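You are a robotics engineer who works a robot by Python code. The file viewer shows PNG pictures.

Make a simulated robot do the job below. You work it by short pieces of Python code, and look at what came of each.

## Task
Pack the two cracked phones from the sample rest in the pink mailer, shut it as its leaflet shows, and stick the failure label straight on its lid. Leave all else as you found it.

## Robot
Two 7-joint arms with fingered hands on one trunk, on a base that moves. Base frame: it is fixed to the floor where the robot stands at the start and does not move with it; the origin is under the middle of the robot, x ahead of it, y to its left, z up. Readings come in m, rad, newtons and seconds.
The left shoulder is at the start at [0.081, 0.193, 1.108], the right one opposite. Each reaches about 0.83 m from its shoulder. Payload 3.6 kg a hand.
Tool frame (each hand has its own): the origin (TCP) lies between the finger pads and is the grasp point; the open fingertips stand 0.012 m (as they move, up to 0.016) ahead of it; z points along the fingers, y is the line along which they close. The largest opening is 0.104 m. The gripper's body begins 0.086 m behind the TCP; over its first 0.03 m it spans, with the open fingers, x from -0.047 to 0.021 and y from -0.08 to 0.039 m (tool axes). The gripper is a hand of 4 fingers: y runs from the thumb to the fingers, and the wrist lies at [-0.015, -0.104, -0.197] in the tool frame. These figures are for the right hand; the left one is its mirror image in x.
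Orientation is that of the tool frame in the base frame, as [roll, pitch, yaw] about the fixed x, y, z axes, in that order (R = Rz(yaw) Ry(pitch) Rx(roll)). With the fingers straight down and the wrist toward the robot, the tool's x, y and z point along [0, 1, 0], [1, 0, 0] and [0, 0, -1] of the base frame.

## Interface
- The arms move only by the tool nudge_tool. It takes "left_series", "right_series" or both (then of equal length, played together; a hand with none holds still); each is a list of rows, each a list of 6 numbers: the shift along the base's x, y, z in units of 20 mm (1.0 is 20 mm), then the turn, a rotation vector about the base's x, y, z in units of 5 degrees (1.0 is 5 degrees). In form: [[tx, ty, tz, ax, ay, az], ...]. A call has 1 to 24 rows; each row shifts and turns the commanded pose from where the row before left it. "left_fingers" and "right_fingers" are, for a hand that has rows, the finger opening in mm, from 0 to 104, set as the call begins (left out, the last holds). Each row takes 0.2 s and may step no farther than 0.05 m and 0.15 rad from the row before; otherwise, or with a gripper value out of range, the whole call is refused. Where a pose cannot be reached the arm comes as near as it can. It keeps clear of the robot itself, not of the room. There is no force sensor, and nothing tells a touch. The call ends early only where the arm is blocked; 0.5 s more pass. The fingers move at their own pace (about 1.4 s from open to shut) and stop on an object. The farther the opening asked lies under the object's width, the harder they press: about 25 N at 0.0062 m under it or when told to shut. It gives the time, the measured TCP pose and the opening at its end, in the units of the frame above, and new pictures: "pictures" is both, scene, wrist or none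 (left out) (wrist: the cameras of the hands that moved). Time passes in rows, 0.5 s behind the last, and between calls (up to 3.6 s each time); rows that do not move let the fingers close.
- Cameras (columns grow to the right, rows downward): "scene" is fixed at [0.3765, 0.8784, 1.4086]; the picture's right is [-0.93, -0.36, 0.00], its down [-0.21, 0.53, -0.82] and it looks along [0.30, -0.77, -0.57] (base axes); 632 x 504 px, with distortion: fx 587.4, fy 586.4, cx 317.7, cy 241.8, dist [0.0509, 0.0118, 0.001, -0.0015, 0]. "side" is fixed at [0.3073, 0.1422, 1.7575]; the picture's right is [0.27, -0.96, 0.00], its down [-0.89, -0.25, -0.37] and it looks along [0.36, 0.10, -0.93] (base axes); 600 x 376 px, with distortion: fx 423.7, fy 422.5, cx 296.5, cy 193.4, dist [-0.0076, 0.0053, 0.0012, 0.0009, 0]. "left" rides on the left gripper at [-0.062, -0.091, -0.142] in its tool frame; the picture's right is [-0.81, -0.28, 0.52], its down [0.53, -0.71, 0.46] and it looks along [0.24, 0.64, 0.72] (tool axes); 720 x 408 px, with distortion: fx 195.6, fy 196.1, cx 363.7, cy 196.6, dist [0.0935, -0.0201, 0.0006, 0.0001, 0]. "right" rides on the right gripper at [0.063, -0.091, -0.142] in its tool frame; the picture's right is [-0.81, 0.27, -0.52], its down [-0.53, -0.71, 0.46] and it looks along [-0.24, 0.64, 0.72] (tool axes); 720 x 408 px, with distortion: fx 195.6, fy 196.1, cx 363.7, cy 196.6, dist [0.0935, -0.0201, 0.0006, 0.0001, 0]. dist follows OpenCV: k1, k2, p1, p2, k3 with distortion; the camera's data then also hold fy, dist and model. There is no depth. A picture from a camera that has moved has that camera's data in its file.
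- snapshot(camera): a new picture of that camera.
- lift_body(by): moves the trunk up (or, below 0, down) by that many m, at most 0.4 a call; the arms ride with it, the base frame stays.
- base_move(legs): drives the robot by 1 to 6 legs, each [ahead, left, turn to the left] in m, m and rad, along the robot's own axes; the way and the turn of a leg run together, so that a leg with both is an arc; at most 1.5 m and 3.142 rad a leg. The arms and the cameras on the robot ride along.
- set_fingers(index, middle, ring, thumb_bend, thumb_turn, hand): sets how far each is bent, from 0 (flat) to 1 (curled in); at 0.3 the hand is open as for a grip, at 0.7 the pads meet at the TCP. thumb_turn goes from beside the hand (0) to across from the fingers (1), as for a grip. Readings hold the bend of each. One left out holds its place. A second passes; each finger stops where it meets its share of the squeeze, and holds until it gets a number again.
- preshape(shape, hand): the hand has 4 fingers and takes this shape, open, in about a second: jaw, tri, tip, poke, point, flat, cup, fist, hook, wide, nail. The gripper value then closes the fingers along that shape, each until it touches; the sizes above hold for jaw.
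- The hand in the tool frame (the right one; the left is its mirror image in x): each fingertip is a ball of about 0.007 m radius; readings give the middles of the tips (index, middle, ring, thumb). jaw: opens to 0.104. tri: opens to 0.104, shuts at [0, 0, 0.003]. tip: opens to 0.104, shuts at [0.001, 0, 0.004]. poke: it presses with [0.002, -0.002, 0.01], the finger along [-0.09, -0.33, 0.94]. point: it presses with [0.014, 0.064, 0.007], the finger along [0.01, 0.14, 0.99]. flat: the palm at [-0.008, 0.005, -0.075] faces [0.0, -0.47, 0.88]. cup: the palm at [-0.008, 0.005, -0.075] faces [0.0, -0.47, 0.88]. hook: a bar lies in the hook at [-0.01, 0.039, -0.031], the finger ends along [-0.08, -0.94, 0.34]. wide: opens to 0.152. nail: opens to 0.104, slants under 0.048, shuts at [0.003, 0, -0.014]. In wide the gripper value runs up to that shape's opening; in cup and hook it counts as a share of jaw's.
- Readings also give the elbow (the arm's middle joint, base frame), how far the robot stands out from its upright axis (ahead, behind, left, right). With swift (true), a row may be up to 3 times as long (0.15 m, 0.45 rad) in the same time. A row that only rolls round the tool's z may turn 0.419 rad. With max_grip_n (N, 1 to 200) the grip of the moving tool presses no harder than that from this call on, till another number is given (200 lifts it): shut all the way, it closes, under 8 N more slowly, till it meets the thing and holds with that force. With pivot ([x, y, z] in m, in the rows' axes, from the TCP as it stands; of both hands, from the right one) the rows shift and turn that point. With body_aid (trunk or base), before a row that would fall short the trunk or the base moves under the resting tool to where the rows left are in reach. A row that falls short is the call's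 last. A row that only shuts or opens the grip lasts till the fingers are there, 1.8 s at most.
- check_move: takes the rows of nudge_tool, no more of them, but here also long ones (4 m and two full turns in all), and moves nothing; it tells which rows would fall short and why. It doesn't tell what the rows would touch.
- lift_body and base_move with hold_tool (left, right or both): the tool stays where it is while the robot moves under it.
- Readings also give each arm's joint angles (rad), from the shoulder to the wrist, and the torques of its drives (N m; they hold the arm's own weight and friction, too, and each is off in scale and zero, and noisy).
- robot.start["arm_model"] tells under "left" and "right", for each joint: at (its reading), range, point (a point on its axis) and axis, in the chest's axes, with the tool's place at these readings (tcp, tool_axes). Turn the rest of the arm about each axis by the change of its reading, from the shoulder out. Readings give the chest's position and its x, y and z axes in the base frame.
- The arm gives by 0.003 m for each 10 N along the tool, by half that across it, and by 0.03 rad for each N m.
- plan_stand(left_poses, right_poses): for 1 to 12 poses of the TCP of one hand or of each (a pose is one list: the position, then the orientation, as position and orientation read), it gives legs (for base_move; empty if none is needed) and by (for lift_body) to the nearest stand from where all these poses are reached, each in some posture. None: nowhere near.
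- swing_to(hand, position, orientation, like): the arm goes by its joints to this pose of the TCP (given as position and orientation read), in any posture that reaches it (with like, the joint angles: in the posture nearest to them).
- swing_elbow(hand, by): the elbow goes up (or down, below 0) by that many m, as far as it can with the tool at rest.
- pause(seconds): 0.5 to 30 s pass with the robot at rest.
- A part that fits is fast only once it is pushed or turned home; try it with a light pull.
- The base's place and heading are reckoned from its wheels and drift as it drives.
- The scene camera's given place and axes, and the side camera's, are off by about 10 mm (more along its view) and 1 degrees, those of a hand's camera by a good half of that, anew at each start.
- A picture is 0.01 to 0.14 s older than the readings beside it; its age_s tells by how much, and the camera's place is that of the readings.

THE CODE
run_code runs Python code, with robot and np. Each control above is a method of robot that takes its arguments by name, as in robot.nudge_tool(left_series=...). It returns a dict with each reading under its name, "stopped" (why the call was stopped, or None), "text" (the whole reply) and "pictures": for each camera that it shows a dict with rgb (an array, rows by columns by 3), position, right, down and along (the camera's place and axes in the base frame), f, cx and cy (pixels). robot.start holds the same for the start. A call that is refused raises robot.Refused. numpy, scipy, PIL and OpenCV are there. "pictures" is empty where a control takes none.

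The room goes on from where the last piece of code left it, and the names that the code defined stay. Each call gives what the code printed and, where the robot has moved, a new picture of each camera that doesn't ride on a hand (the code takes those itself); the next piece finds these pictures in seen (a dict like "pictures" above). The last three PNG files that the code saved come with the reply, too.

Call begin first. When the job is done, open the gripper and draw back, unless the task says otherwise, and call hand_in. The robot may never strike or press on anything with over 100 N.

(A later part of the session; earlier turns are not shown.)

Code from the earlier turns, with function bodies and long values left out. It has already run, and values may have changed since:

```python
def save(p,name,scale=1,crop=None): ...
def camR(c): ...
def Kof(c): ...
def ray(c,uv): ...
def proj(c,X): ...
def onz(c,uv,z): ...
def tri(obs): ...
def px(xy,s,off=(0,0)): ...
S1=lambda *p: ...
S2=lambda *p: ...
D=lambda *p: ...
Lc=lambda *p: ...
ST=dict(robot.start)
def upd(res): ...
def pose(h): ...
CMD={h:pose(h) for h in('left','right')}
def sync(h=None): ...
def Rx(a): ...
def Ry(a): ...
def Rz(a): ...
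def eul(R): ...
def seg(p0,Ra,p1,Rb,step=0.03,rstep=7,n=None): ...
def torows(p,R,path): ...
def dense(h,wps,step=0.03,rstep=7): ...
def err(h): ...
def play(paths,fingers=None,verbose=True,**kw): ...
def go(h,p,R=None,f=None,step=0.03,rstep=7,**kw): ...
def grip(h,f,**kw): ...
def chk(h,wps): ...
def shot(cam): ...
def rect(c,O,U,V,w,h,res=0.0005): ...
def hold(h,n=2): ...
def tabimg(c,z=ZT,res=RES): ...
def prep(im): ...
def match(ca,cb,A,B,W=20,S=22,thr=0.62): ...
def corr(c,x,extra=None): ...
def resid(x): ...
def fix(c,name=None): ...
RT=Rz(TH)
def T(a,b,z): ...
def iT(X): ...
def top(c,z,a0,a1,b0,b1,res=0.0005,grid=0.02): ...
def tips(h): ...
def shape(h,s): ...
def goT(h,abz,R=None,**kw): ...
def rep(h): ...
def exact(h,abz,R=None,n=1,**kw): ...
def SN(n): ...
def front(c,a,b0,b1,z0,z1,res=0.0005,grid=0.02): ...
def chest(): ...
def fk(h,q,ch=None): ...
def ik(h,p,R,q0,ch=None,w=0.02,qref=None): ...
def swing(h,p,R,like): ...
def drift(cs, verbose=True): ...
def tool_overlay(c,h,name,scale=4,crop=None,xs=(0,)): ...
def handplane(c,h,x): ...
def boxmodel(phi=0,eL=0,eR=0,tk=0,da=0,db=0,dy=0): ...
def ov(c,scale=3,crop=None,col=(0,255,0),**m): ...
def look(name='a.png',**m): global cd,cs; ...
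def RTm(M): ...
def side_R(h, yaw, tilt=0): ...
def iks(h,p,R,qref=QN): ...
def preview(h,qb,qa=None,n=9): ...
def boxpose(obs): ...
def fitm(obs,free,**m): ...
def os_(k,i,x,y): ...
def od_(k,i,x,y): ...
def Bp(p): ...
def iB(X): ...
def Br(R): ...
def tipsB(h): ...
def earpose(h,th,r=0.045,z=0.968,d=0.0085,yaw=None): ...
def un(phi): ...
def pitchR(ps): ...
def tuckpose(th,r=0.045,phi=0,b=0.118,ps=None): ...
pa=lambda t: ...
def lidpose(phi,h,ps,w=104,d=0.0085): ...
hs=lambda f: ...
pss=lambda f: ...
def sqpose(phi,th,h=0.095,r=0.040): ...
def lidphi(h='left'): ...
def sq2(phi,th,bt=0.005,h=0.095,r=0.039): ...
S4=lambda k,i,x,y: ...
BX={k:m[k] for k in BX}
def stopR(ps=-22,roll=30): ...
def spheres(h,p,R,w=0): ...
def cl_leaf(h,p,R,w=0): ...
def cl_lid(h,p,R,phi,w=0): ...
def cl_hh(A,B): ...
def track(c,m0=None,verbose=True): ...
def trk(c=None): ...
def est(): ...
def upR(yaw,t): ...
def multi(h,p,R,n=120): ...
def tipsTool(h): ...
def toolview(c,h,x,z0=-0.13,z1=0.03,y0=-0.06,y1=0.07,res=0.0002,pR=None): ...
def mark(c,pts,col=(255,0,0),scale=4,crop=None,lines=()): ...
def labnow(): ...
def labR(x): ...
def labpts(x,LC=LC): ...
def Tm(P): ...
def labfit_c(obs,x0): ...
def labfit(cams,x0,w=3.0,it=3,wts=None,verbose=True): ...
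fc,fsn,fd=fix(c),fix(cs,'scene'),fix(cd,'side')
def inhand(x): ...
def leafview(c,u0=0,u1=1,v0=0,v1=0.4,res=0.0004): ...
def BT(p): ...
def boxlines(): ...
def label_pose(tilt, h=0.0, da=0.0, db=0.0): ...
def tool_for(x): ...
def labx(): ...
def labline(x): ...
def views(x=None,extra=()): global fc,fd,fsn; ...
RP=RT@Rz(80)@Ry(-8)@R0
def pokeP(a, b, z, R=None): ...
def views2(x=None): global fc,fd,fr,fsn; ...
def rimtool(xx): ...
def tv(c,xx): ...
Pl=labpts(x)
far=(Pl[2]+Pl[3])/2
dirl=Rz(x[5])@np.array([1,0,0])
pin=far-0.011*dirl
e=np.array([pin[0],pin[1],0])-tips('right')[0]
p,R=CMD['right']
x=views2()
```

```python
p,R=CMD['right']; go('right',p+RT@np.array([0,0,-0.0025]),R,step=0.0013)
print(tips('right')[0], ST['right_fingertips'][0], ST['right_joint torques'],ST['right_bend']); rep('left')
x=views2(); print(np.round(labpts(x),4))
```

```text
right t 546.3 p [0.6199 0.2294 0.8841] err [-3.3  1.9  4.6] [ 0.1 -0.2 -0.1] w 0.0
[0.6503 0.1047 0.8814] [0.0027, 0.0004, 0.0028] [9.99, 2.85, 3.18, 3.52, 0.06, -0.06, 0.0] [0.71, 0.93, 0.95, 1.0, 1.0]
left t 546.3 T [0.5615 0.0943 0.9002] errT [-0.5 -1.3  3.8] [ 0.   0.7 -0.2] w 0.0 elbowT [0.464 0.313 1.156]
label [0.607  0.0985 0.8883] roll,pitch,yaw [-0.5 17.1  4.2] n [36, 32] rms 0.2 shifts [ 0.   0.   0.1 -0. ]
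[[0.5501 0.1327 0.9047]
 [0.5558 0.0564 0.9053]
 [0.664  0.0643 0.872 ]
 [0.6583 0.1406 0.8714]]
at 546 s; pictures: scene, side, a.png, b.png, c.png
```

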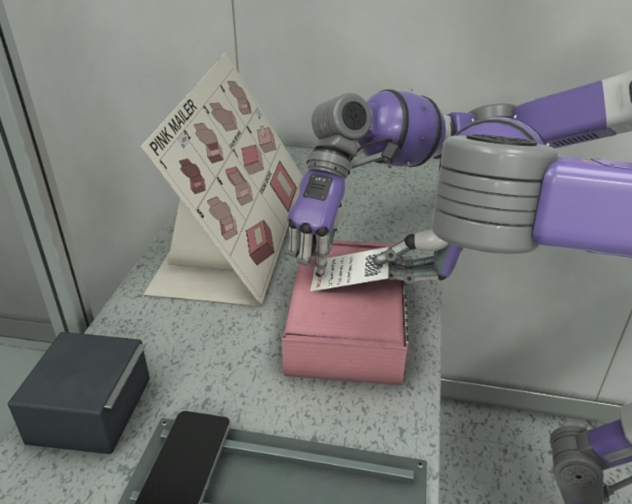

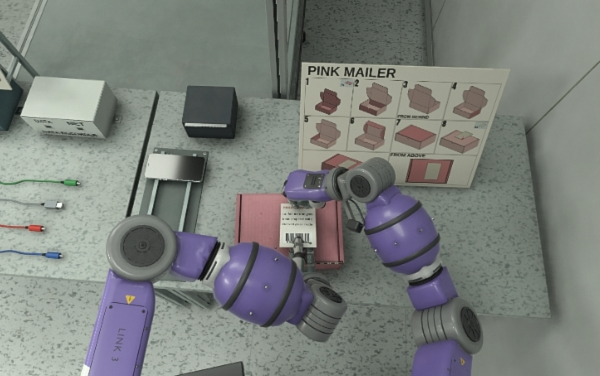

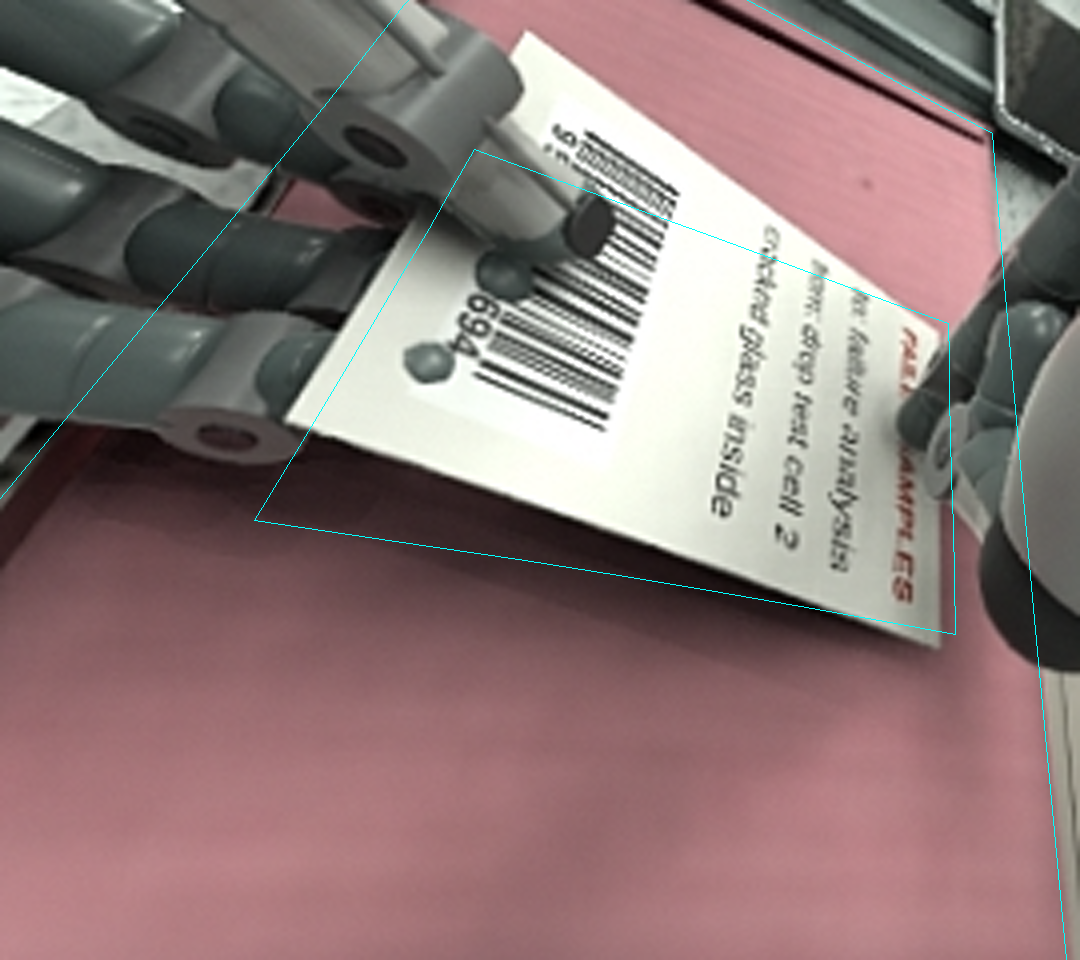

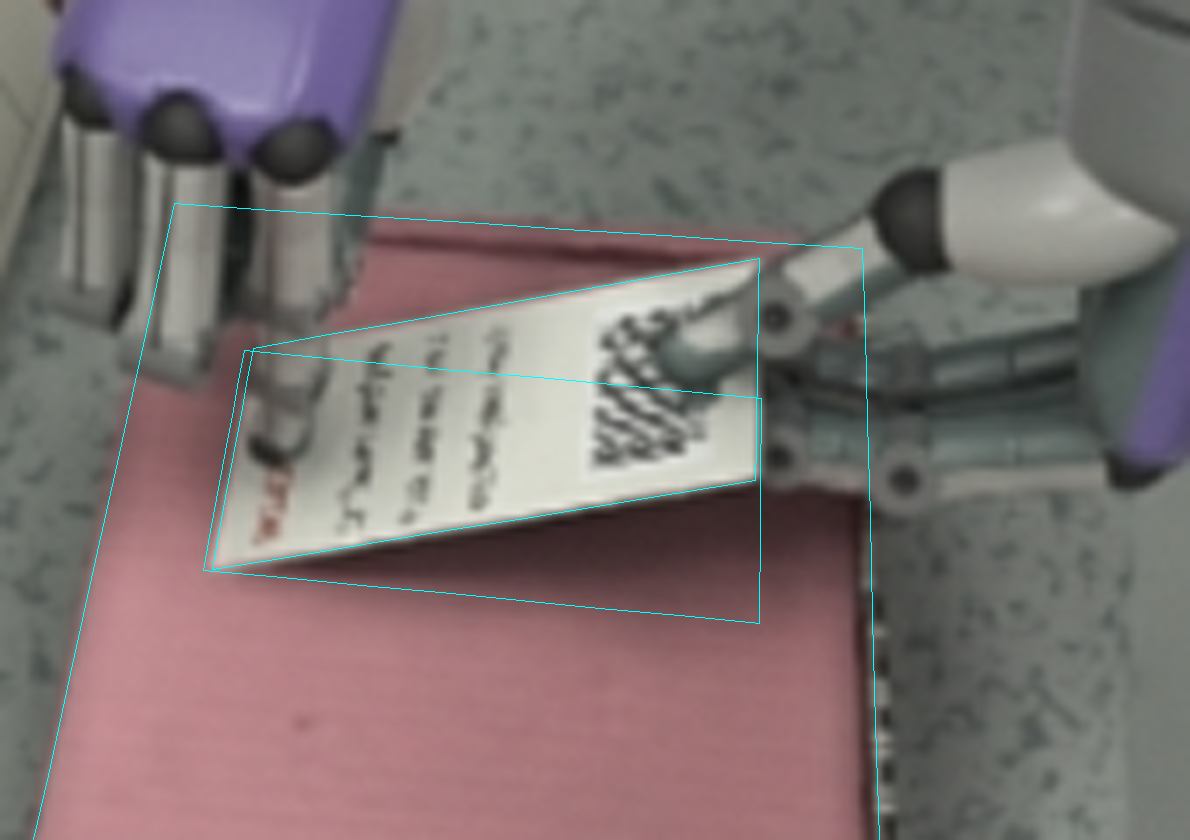

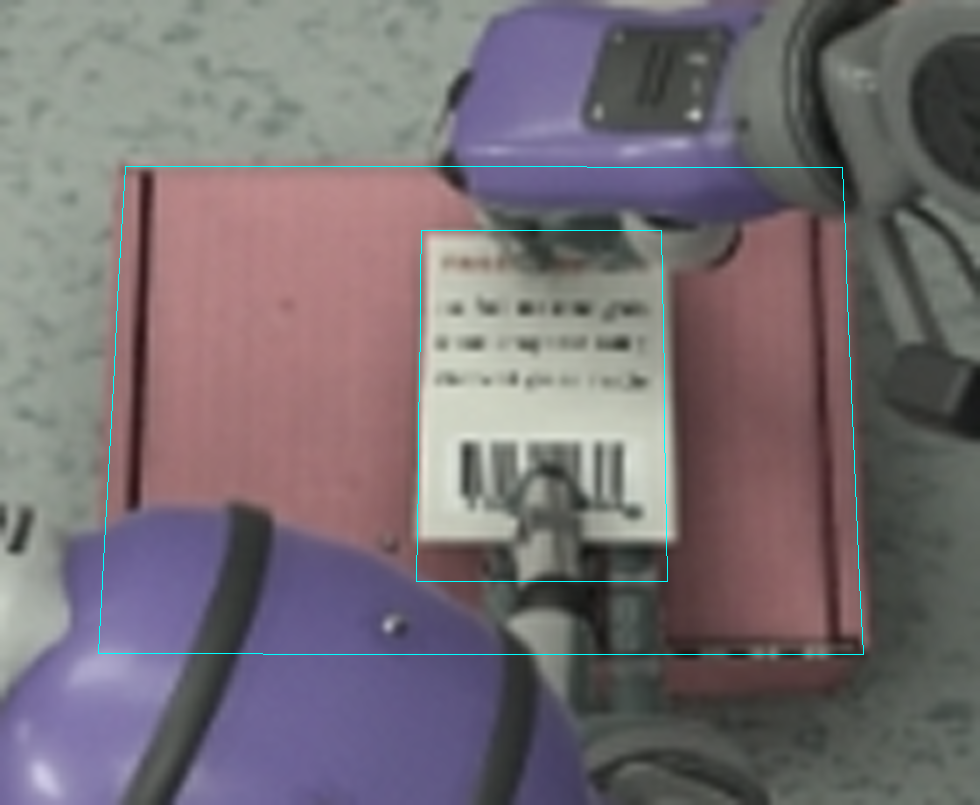

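```python
r=robot.set_fingers(thumb_bend=0.52,hand='left'); upd(r); print(r['stopped'])
print(ST['left_fingertips'],ST['left_bend']); rep('left'); rep('right')
x=views2(); print(np.round(labpts(x),4))
```

```text
None
[[-0.0058, 0.0051, 0.0021], [0.0096, -0.0002, 0.003], [0.0274, 0.0006, -0.0012], [0.0033, -0.0314, 0.0043]] [0.71, 0.72, 0.72, 0.56, 1.0]
left t 547.6 T [0.5603 0.0936 0.899 ] errT [-1.7 -1.9  2.6] [ 0.   0.6 -0.1] w 0.0217 elbowT [0.466 0.315 1.155]
right t 547.6 T [0.653  0.1007 0.8851] errT [-2.7 -0.2  5.6] [ 0.  -0.2 -0.1] w 0.0 elbowT [ 0.408 -0.174  0.993]
label [0.6072 0.0986 0.8895] roll,pitch,yaw [-0.4 18.2  4.1] n [33, 34] rms 0.16 shifts [ 0.   0.   0.1 -0.1]
[[0.5505 0.1328 0.9069]
 [0.5563 0.0566 0.9075]
 [0.6638 0.0644 0.872 ]
 [0.6581 0.1406 0.8715]]
at 548 s; pictures: scene, side, a.png, b.png, c.png
```

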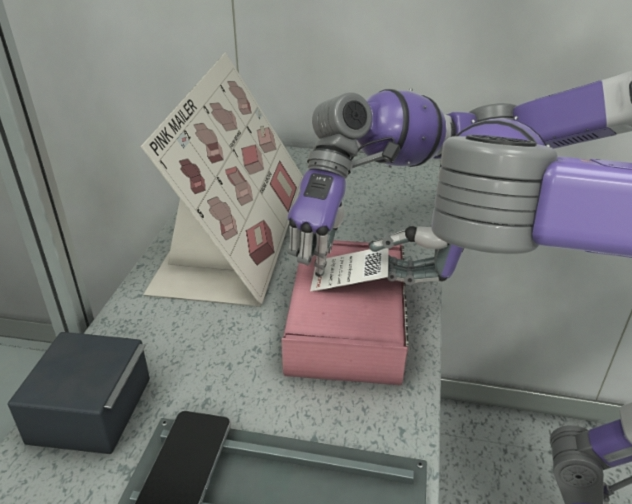

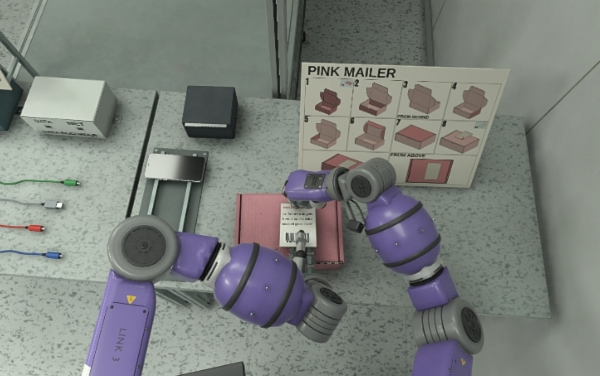

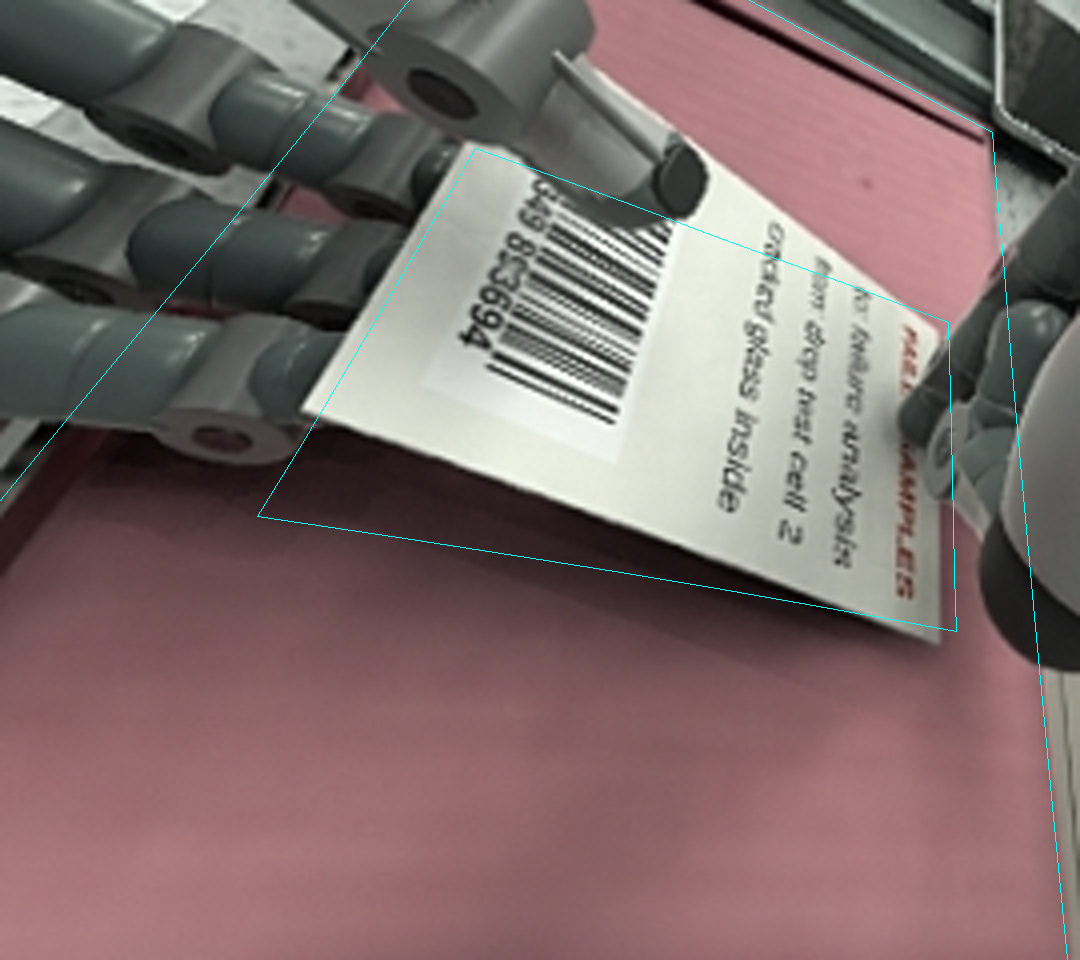

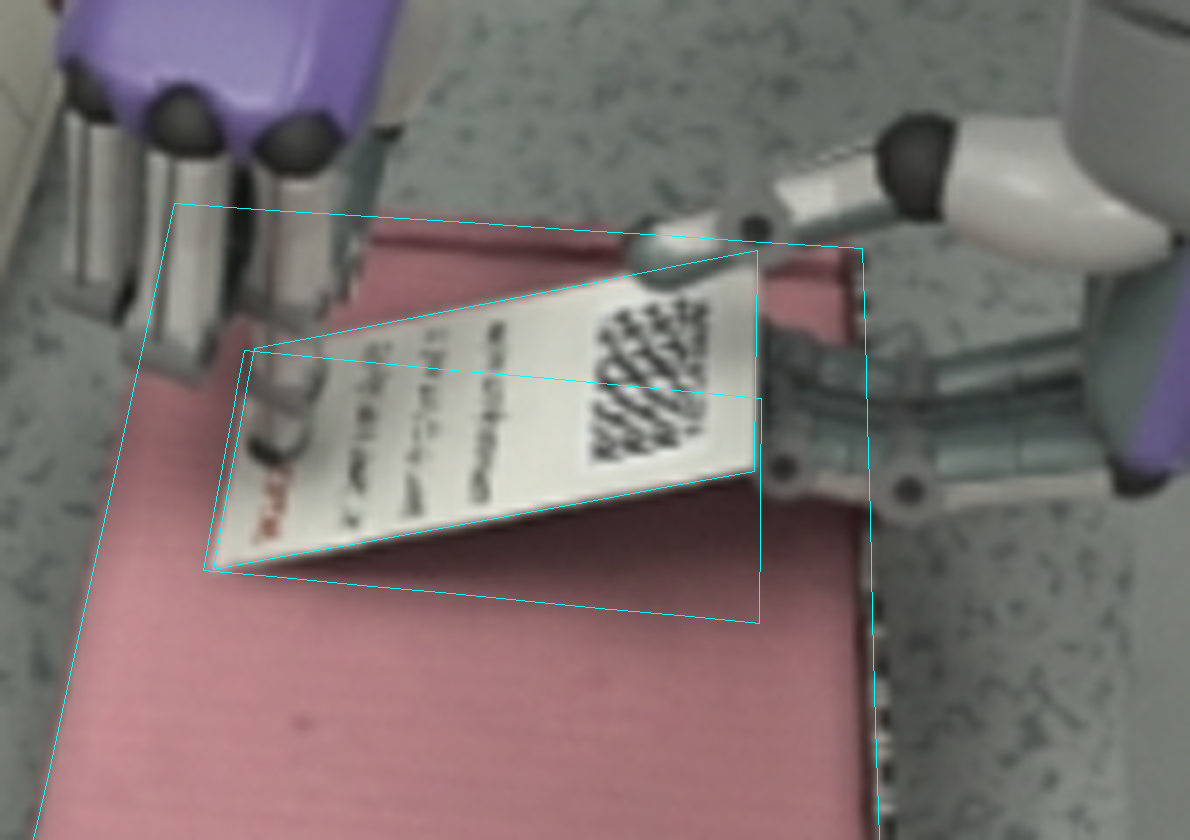

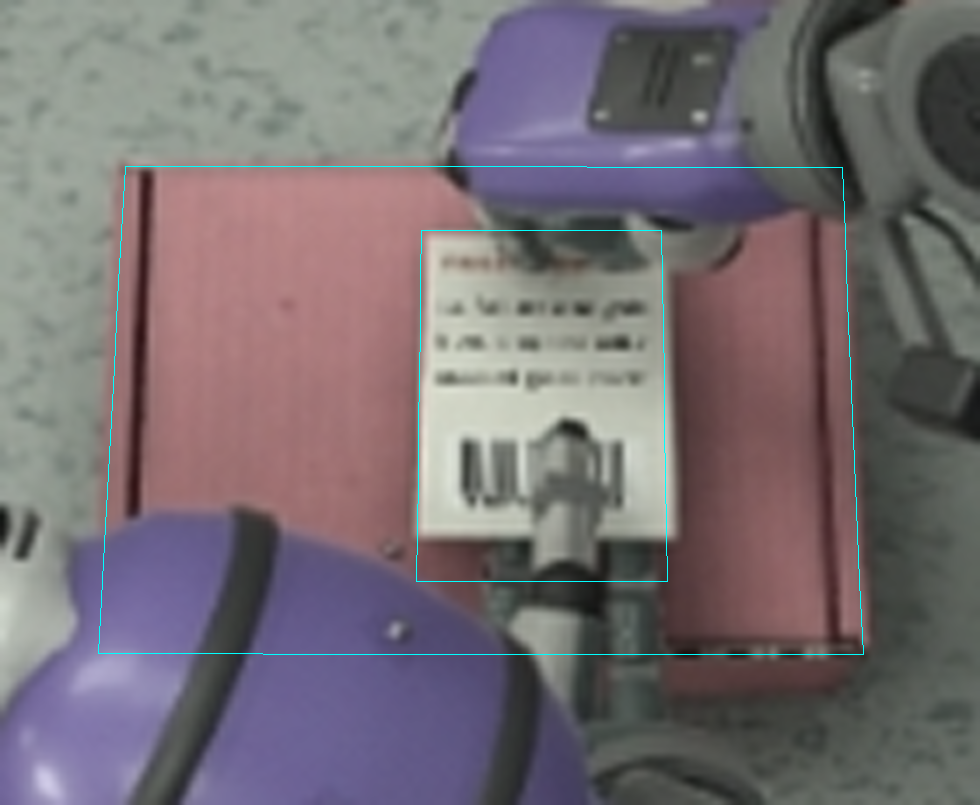

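```python
p,R=CMD['left']; dB=RT@Rz(4.3)
wp=[(p+dB@np.array([-0.004,0,0.0025]),R),(p+dB@np.array([-0.04,0,0.003]),R)]
print(chk('left',wp))
play({'left':dense('left',wp,0.003,3)})
rep('left'); rep('right'); print(ST['left_joint angles'], ST['left_bend'])
x0=x.copy(); x0[2]=0.872; x0[4]=-1; x0[0]-=0.003
x=views2(x0)
```

```text
every row is in reach
left fingertips at the last pose, as now bent (base frame): [[0.493, 0.199, 0.896], [0.499, 0.184, 0.898], [0.499, 0.167, 0.896], [0.508, 0.189, 0.928]]
left t 550.8 p [0.4927 0.1938 0.8998] err [-1.1  0.7  0.4] [ 0.2  0.4 -0.1] w 0.0235
left t 550.8 T [0.5211 0.0935 0.8998] errT [-1.   0.9  0.4] [ 0.2  0.3 -0.1] w 0.0235 elbowT [0.461 0.304 1.148]
right t 550.8 T [0.6529 0.1023 0.8817] errT [-2.8  1.4  2.2] [-0.1  0.1 -0.1] w 0.0 elbowT [ 0.408 -0.174  0.99 ]
[2.133, 0.051, -1.913, 2.073, 0.977, -1.689, -1.038] [0.71, 0.71, 0.72, 0.58, 1.0]
at 551 s; pictures: scene, side, a.png, b.png, c.png
```

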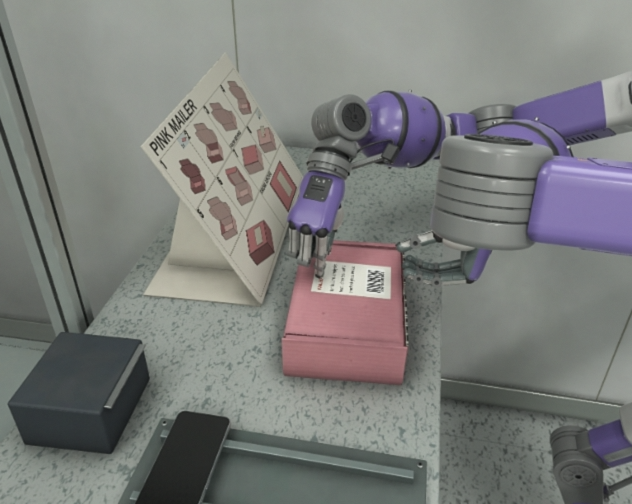

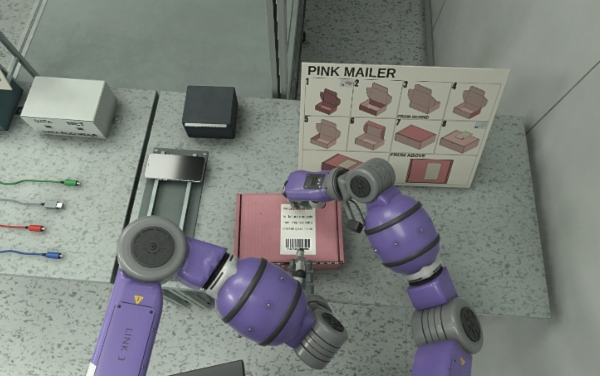

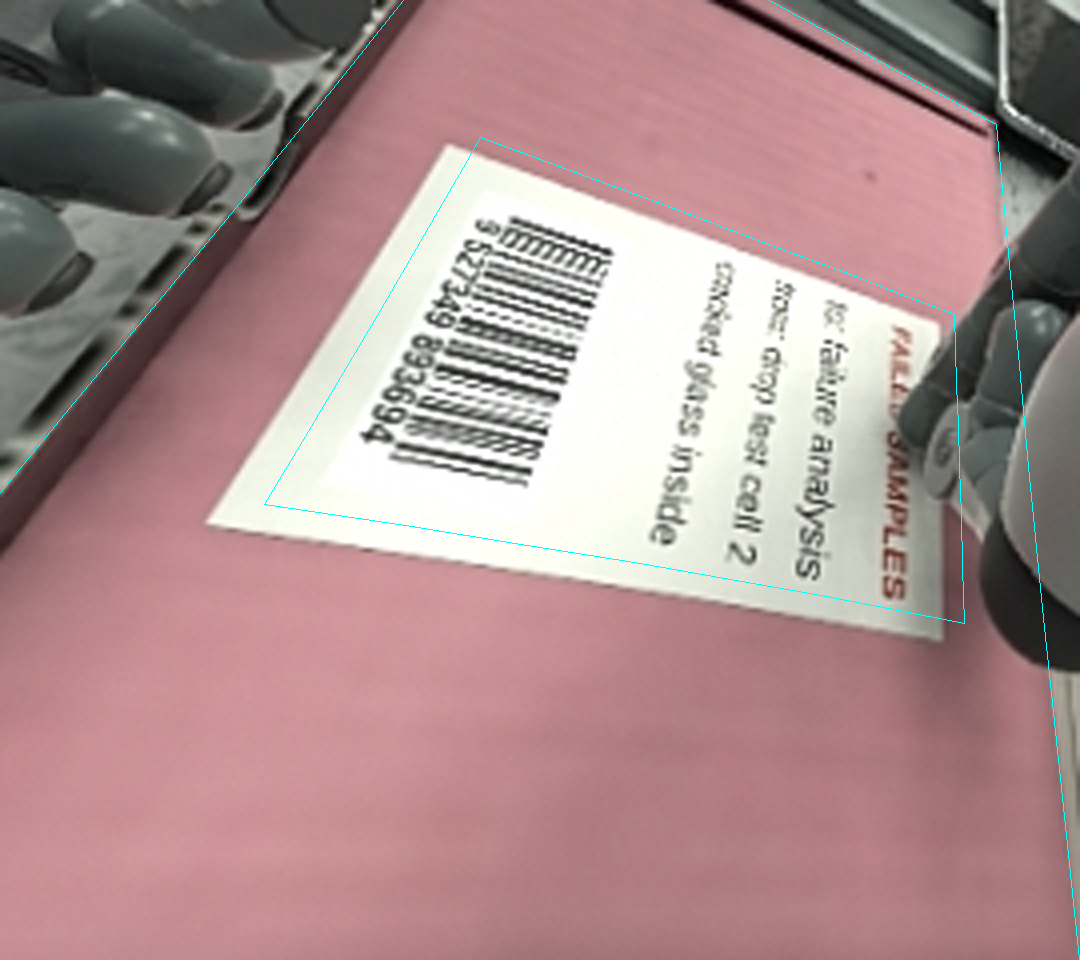

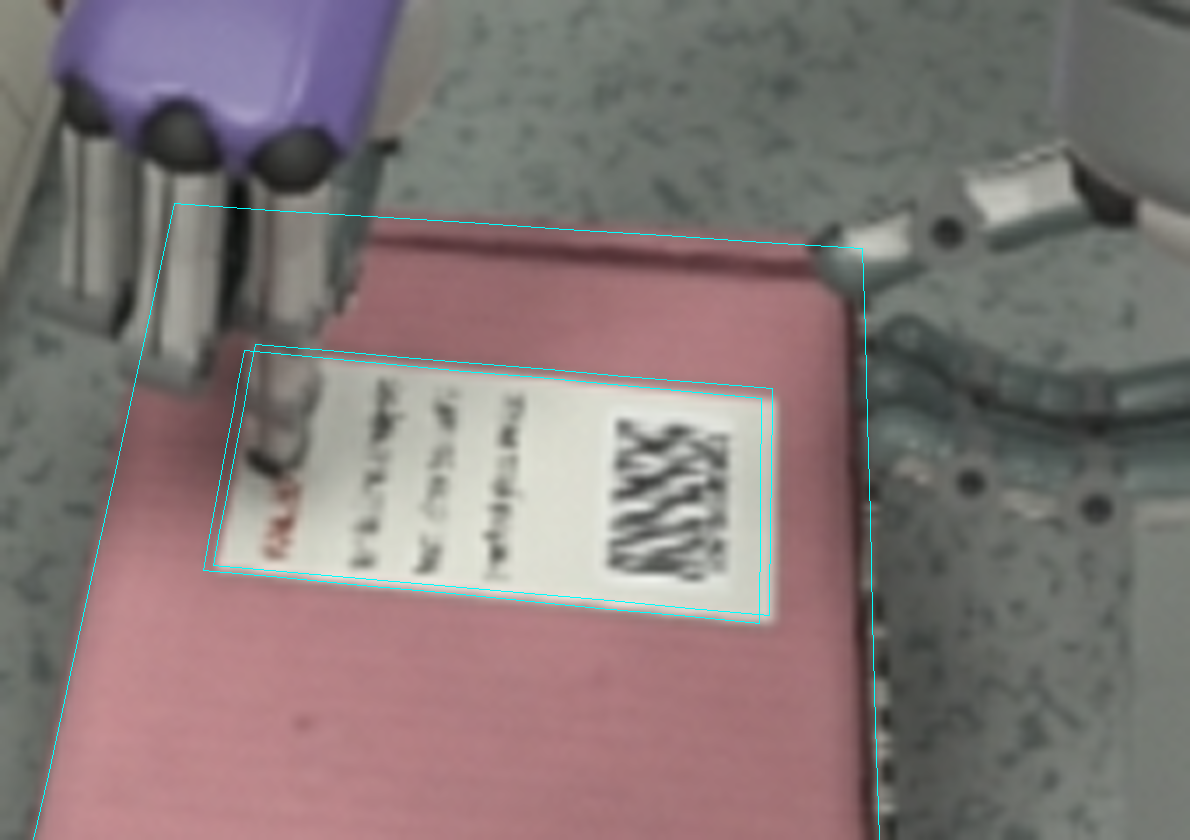

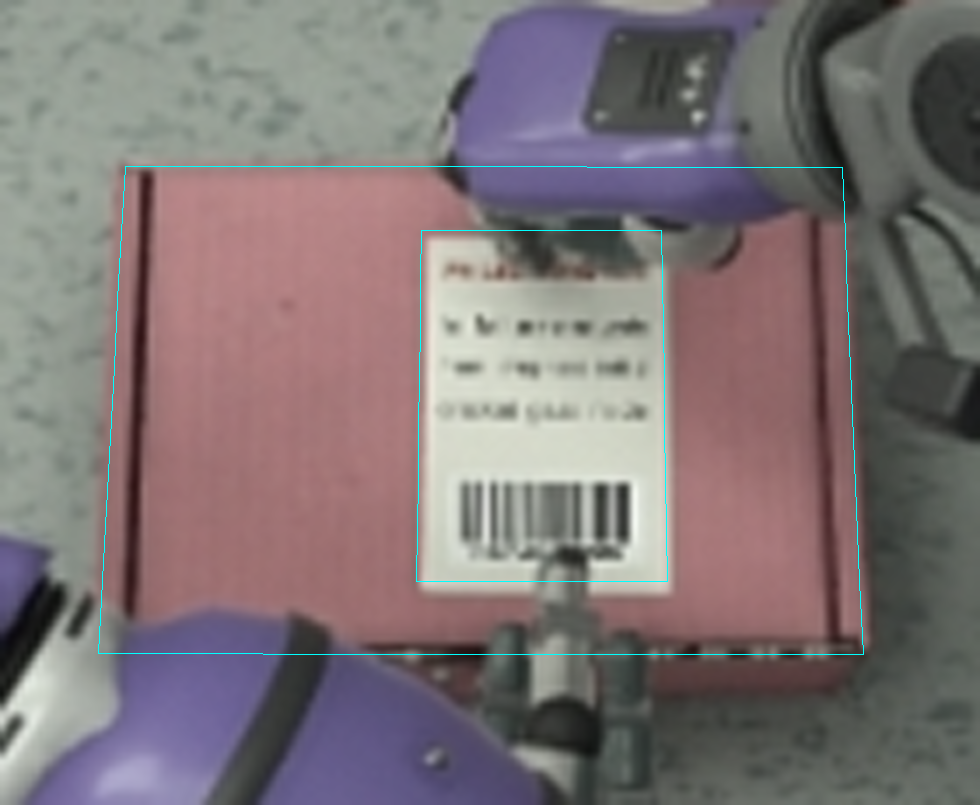

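```python
x=labfit([fsn,fd],x0)
p,R=CMD['right']; go('right',p+np.array([0,0,-0.004]),R,step=0.0014); print(tips('right')[0],ST['right_joint torques'])
hold('right',3); rep('right'); print(tips('right')[0],ST['right_joint torques'])
p,R=CMD['right']; go('right',p+np.array([0,0,0.022]),R,step=0.006); print(tips('right')[0],ST['right_joint torques'])
p,R=CMD['left']
wp=[(T(0.52,0.115,0.95),R),(T(0.56,0.26,0.99),upR(-5,15)),(T(0.62,0.42,1.02),upR(-10,12))]
print(chk('left',wp))
play({'left':dense('left',wp,0.022,4)})
rep('left'); print(ST['left_joint angles'])
x=views2(); print(trk())
```

```text
label [0.603  0.0979 0.8696] roll,pitch,yaw [-0.  -1.5  4. ] n [56, 51] rms 0.13 shifts [-0.   0.   0.1  0. ]
right t 551.6 p [0.6199 0.2286 0.8802] err [-3.3  1.1  4.7] [-0.  -0.  -0.1] w 0.0
[0.6502 0.1039 0.8775] [10.34, 1.95, 3.5, 3.38, 0.14, 0.2, -0.01]
right t 552.7 T [0.6526 0.1024 0.8802] errT [-3.1  1.5  4.7] [ 0.1 -0.1  0.1] w 0.0 elbowT [ 0.408 -0.174  0.992]
[0.6501 0.1037 0.8775] [10.55, 2.02, 3.27, 3.67, 0.33, 0.23, 0.02]
right t 553.9 p [0.6201 0.2279 0.901 ] err [-3.1  0.4  3.5] [-0.1  0.1 -0.1] w 0.0
[0.6502 0.1032 0.8983] [12.85, 2.15, 4.64, 4.63, 0.64, 0.48, 0.12]
every row is in reach
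left fingertips at the last pose, as now bent (base frame): [[0.526, 0.54, 1.015], [0.528, 0.523, 1.019], [0.524, 0.507, 1.02], [0.535, 0.53, 1.051]]
left t 558.2 p [0.5231 0.5337 1.0197] err [-2.6  0.4 -0.3] [0.1 0.4 0.1] w 0.0235
left t 558.2 T [0.6175 0.4209 1.0197] errT [-2.5  0.9 -0.3] [0.2 0.4 0.1] w 0.0235 elbowT [0.222 0.619 1.166]
[2.388, 1.417, -1.848, 2.211, 1.161, -1.002, -2.395]
label [0.6629 0.4106 1.0117] roll,pitch,yaw [ -6.8   9.2 -10.9] n [1, 1] rms 0.0 shifts [ 0. -0. -0. -0.]
{'da': -0.0094, 'db': -0.0132, 'dy': -4.15}
at 558 s; pictures: scene, side, a.png, b.png, c.png
```

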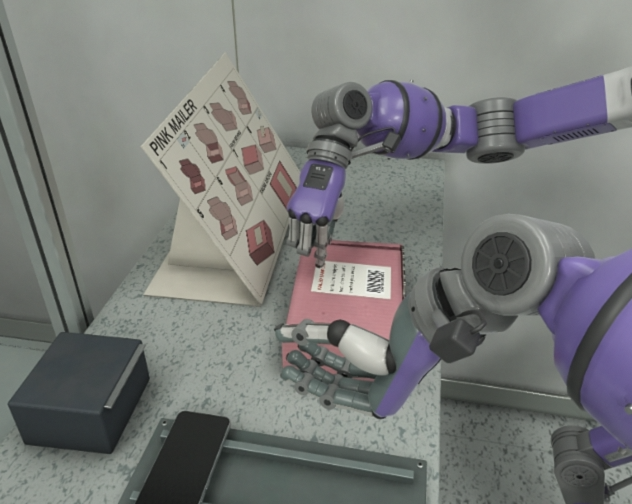

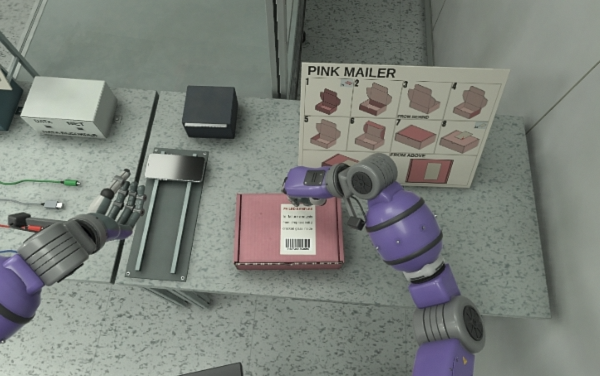

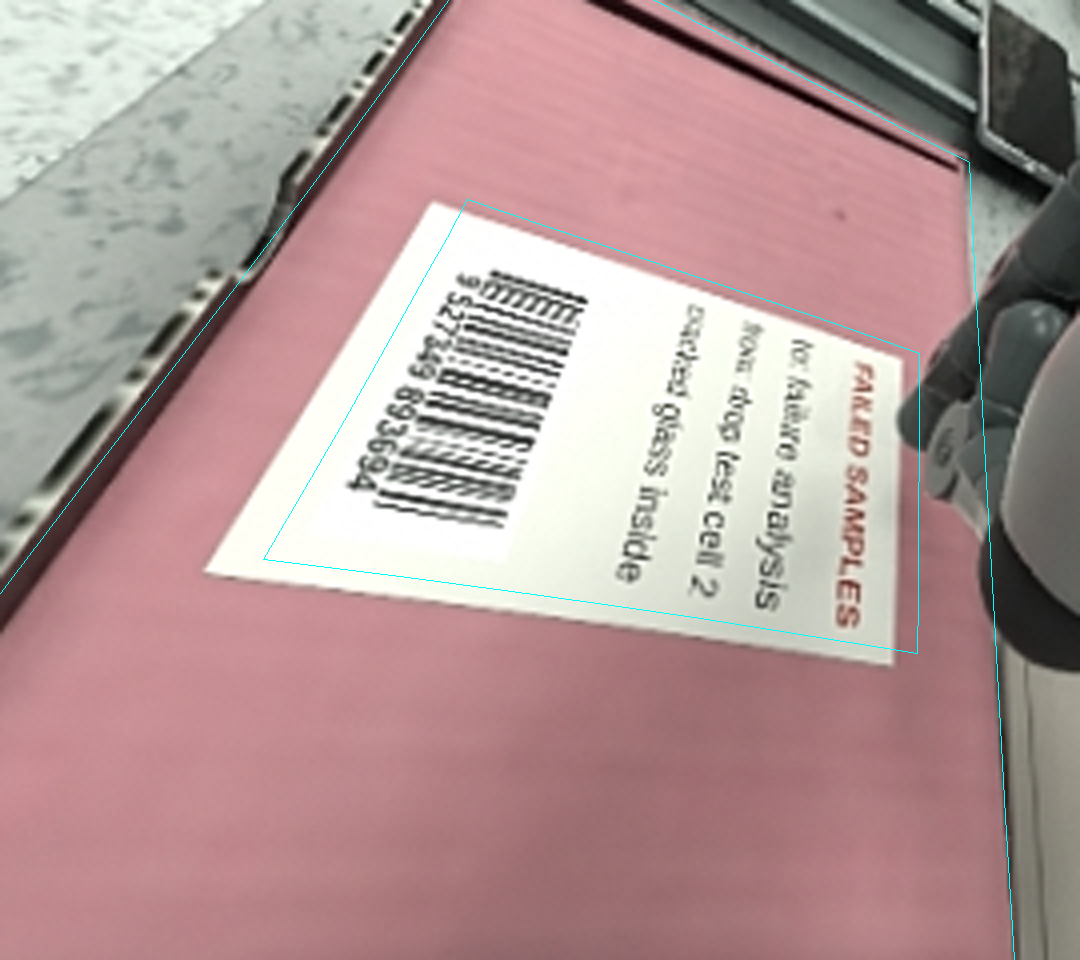

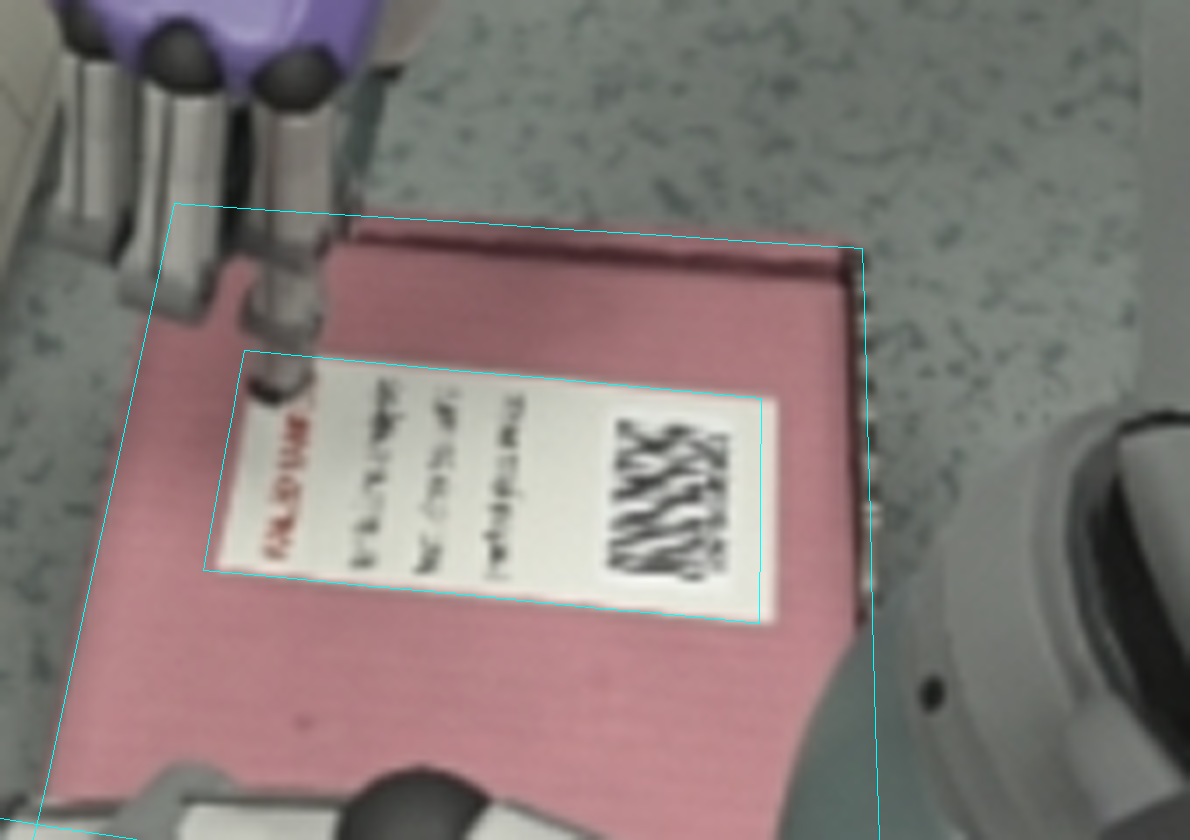

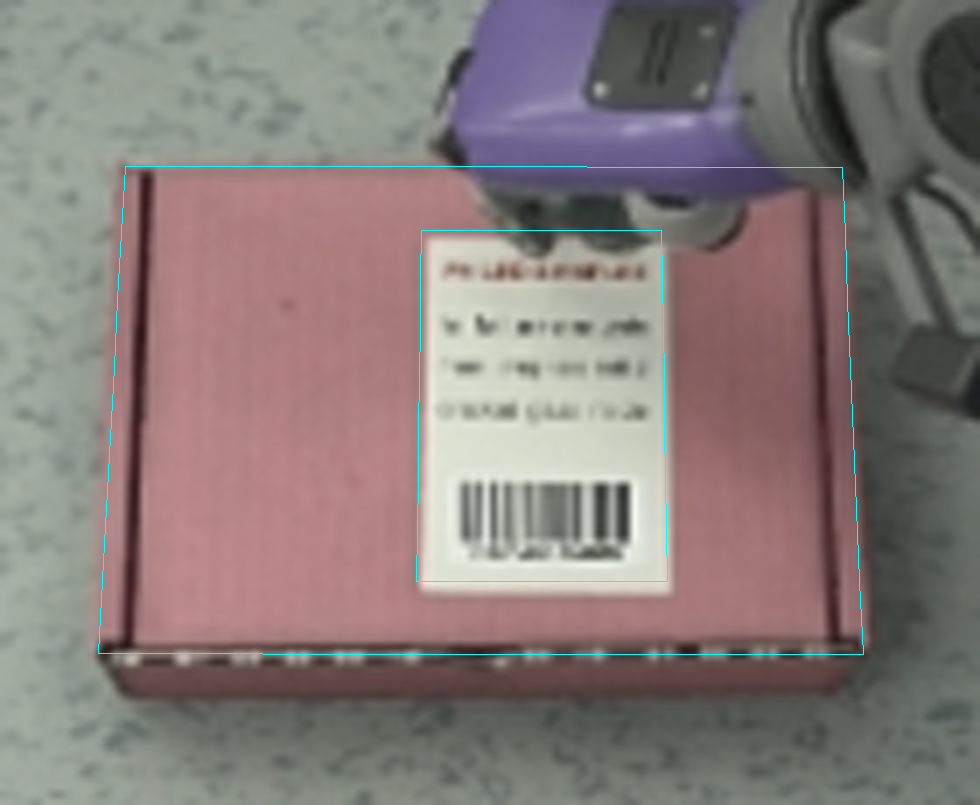

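```python
BX.update(da=0.0003,db=-0.0055,dy=4.3)
XL=np.array([0.603,0.0979,0.8696,0,-1.5,4.0])
def press(u,v,over=0.004,dwell=4):
    q=labpts(XL,np.array([[u,v,0.]]))[0]; zc=q[2]+0.0067
    off=np.array([0.003,-0.001,0])
    go('right',pokeP(q[0]+off[0],q[1]+off[1],zc+0.016),RP,step=0.015)
    t0=np.array(ST['right_joint torques'])
    path=dense('right',[(pokeP(q[0]+off[0],q[1]+off[1],zc+0.002),RP)],0.005,3)
    n=int(np.ceil((0.002+0.0022+over)/0.0016))
    path+=[(pokeP(q[0]+off[0],q[1]+off[1],z),RP) for z in np.linspace(zc+0.002,zc-0.0022-over,n+1)[1:]]
    path+=[path[-1]]*dwell
    play({'right':path},verbose=False)
    tp=tips('right')[0]
    print('press',u,v,'tip',tp,'contact z',round(zc,4),'err z',round((pose('right')[0]-CMD['right'][0])[2]*1000,1),'dtorque',np.round(np.array(ST['right_joint torques'])-t0,1),ST['stopped'])
    return q,zc
def unpress():
    p,R=CMD['right']; go('right',p+np.array([0,0,0.022]),R,step=0.006)
q,zc=press(0,0)
x=views2(XL); labfit([fsn,fd],XL)
unpress()
```

```text
right t 559.4 p [0.5753 0.2106 0.8988] err [-2.6  1.9  3.5] [-0.1 -0.1 -0.1] w 0.0
press 0 0 tip [0.6039 0.0942 0.8756] contact z 0.8763 err z 5.2 dtorque [-2.9  0.2 -1.8 -1.1 -0.7 -0.3 -0.2] None
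label [0.603  0.0987 0.8703] roll,pitch,yaw [-0.1 -1.8  4. ] n [53, 50] rms 0.16 shifts [-0.1  0.1  0.5  0.1]
right t 563.6 p [0.5745 0.2092 0.8978] err [-3.4  0.5  2.7] [-0.1  0.1 -0.1] w 0.0
at 564 s; pictures: scene, side, a.png, b.png, c.png
```

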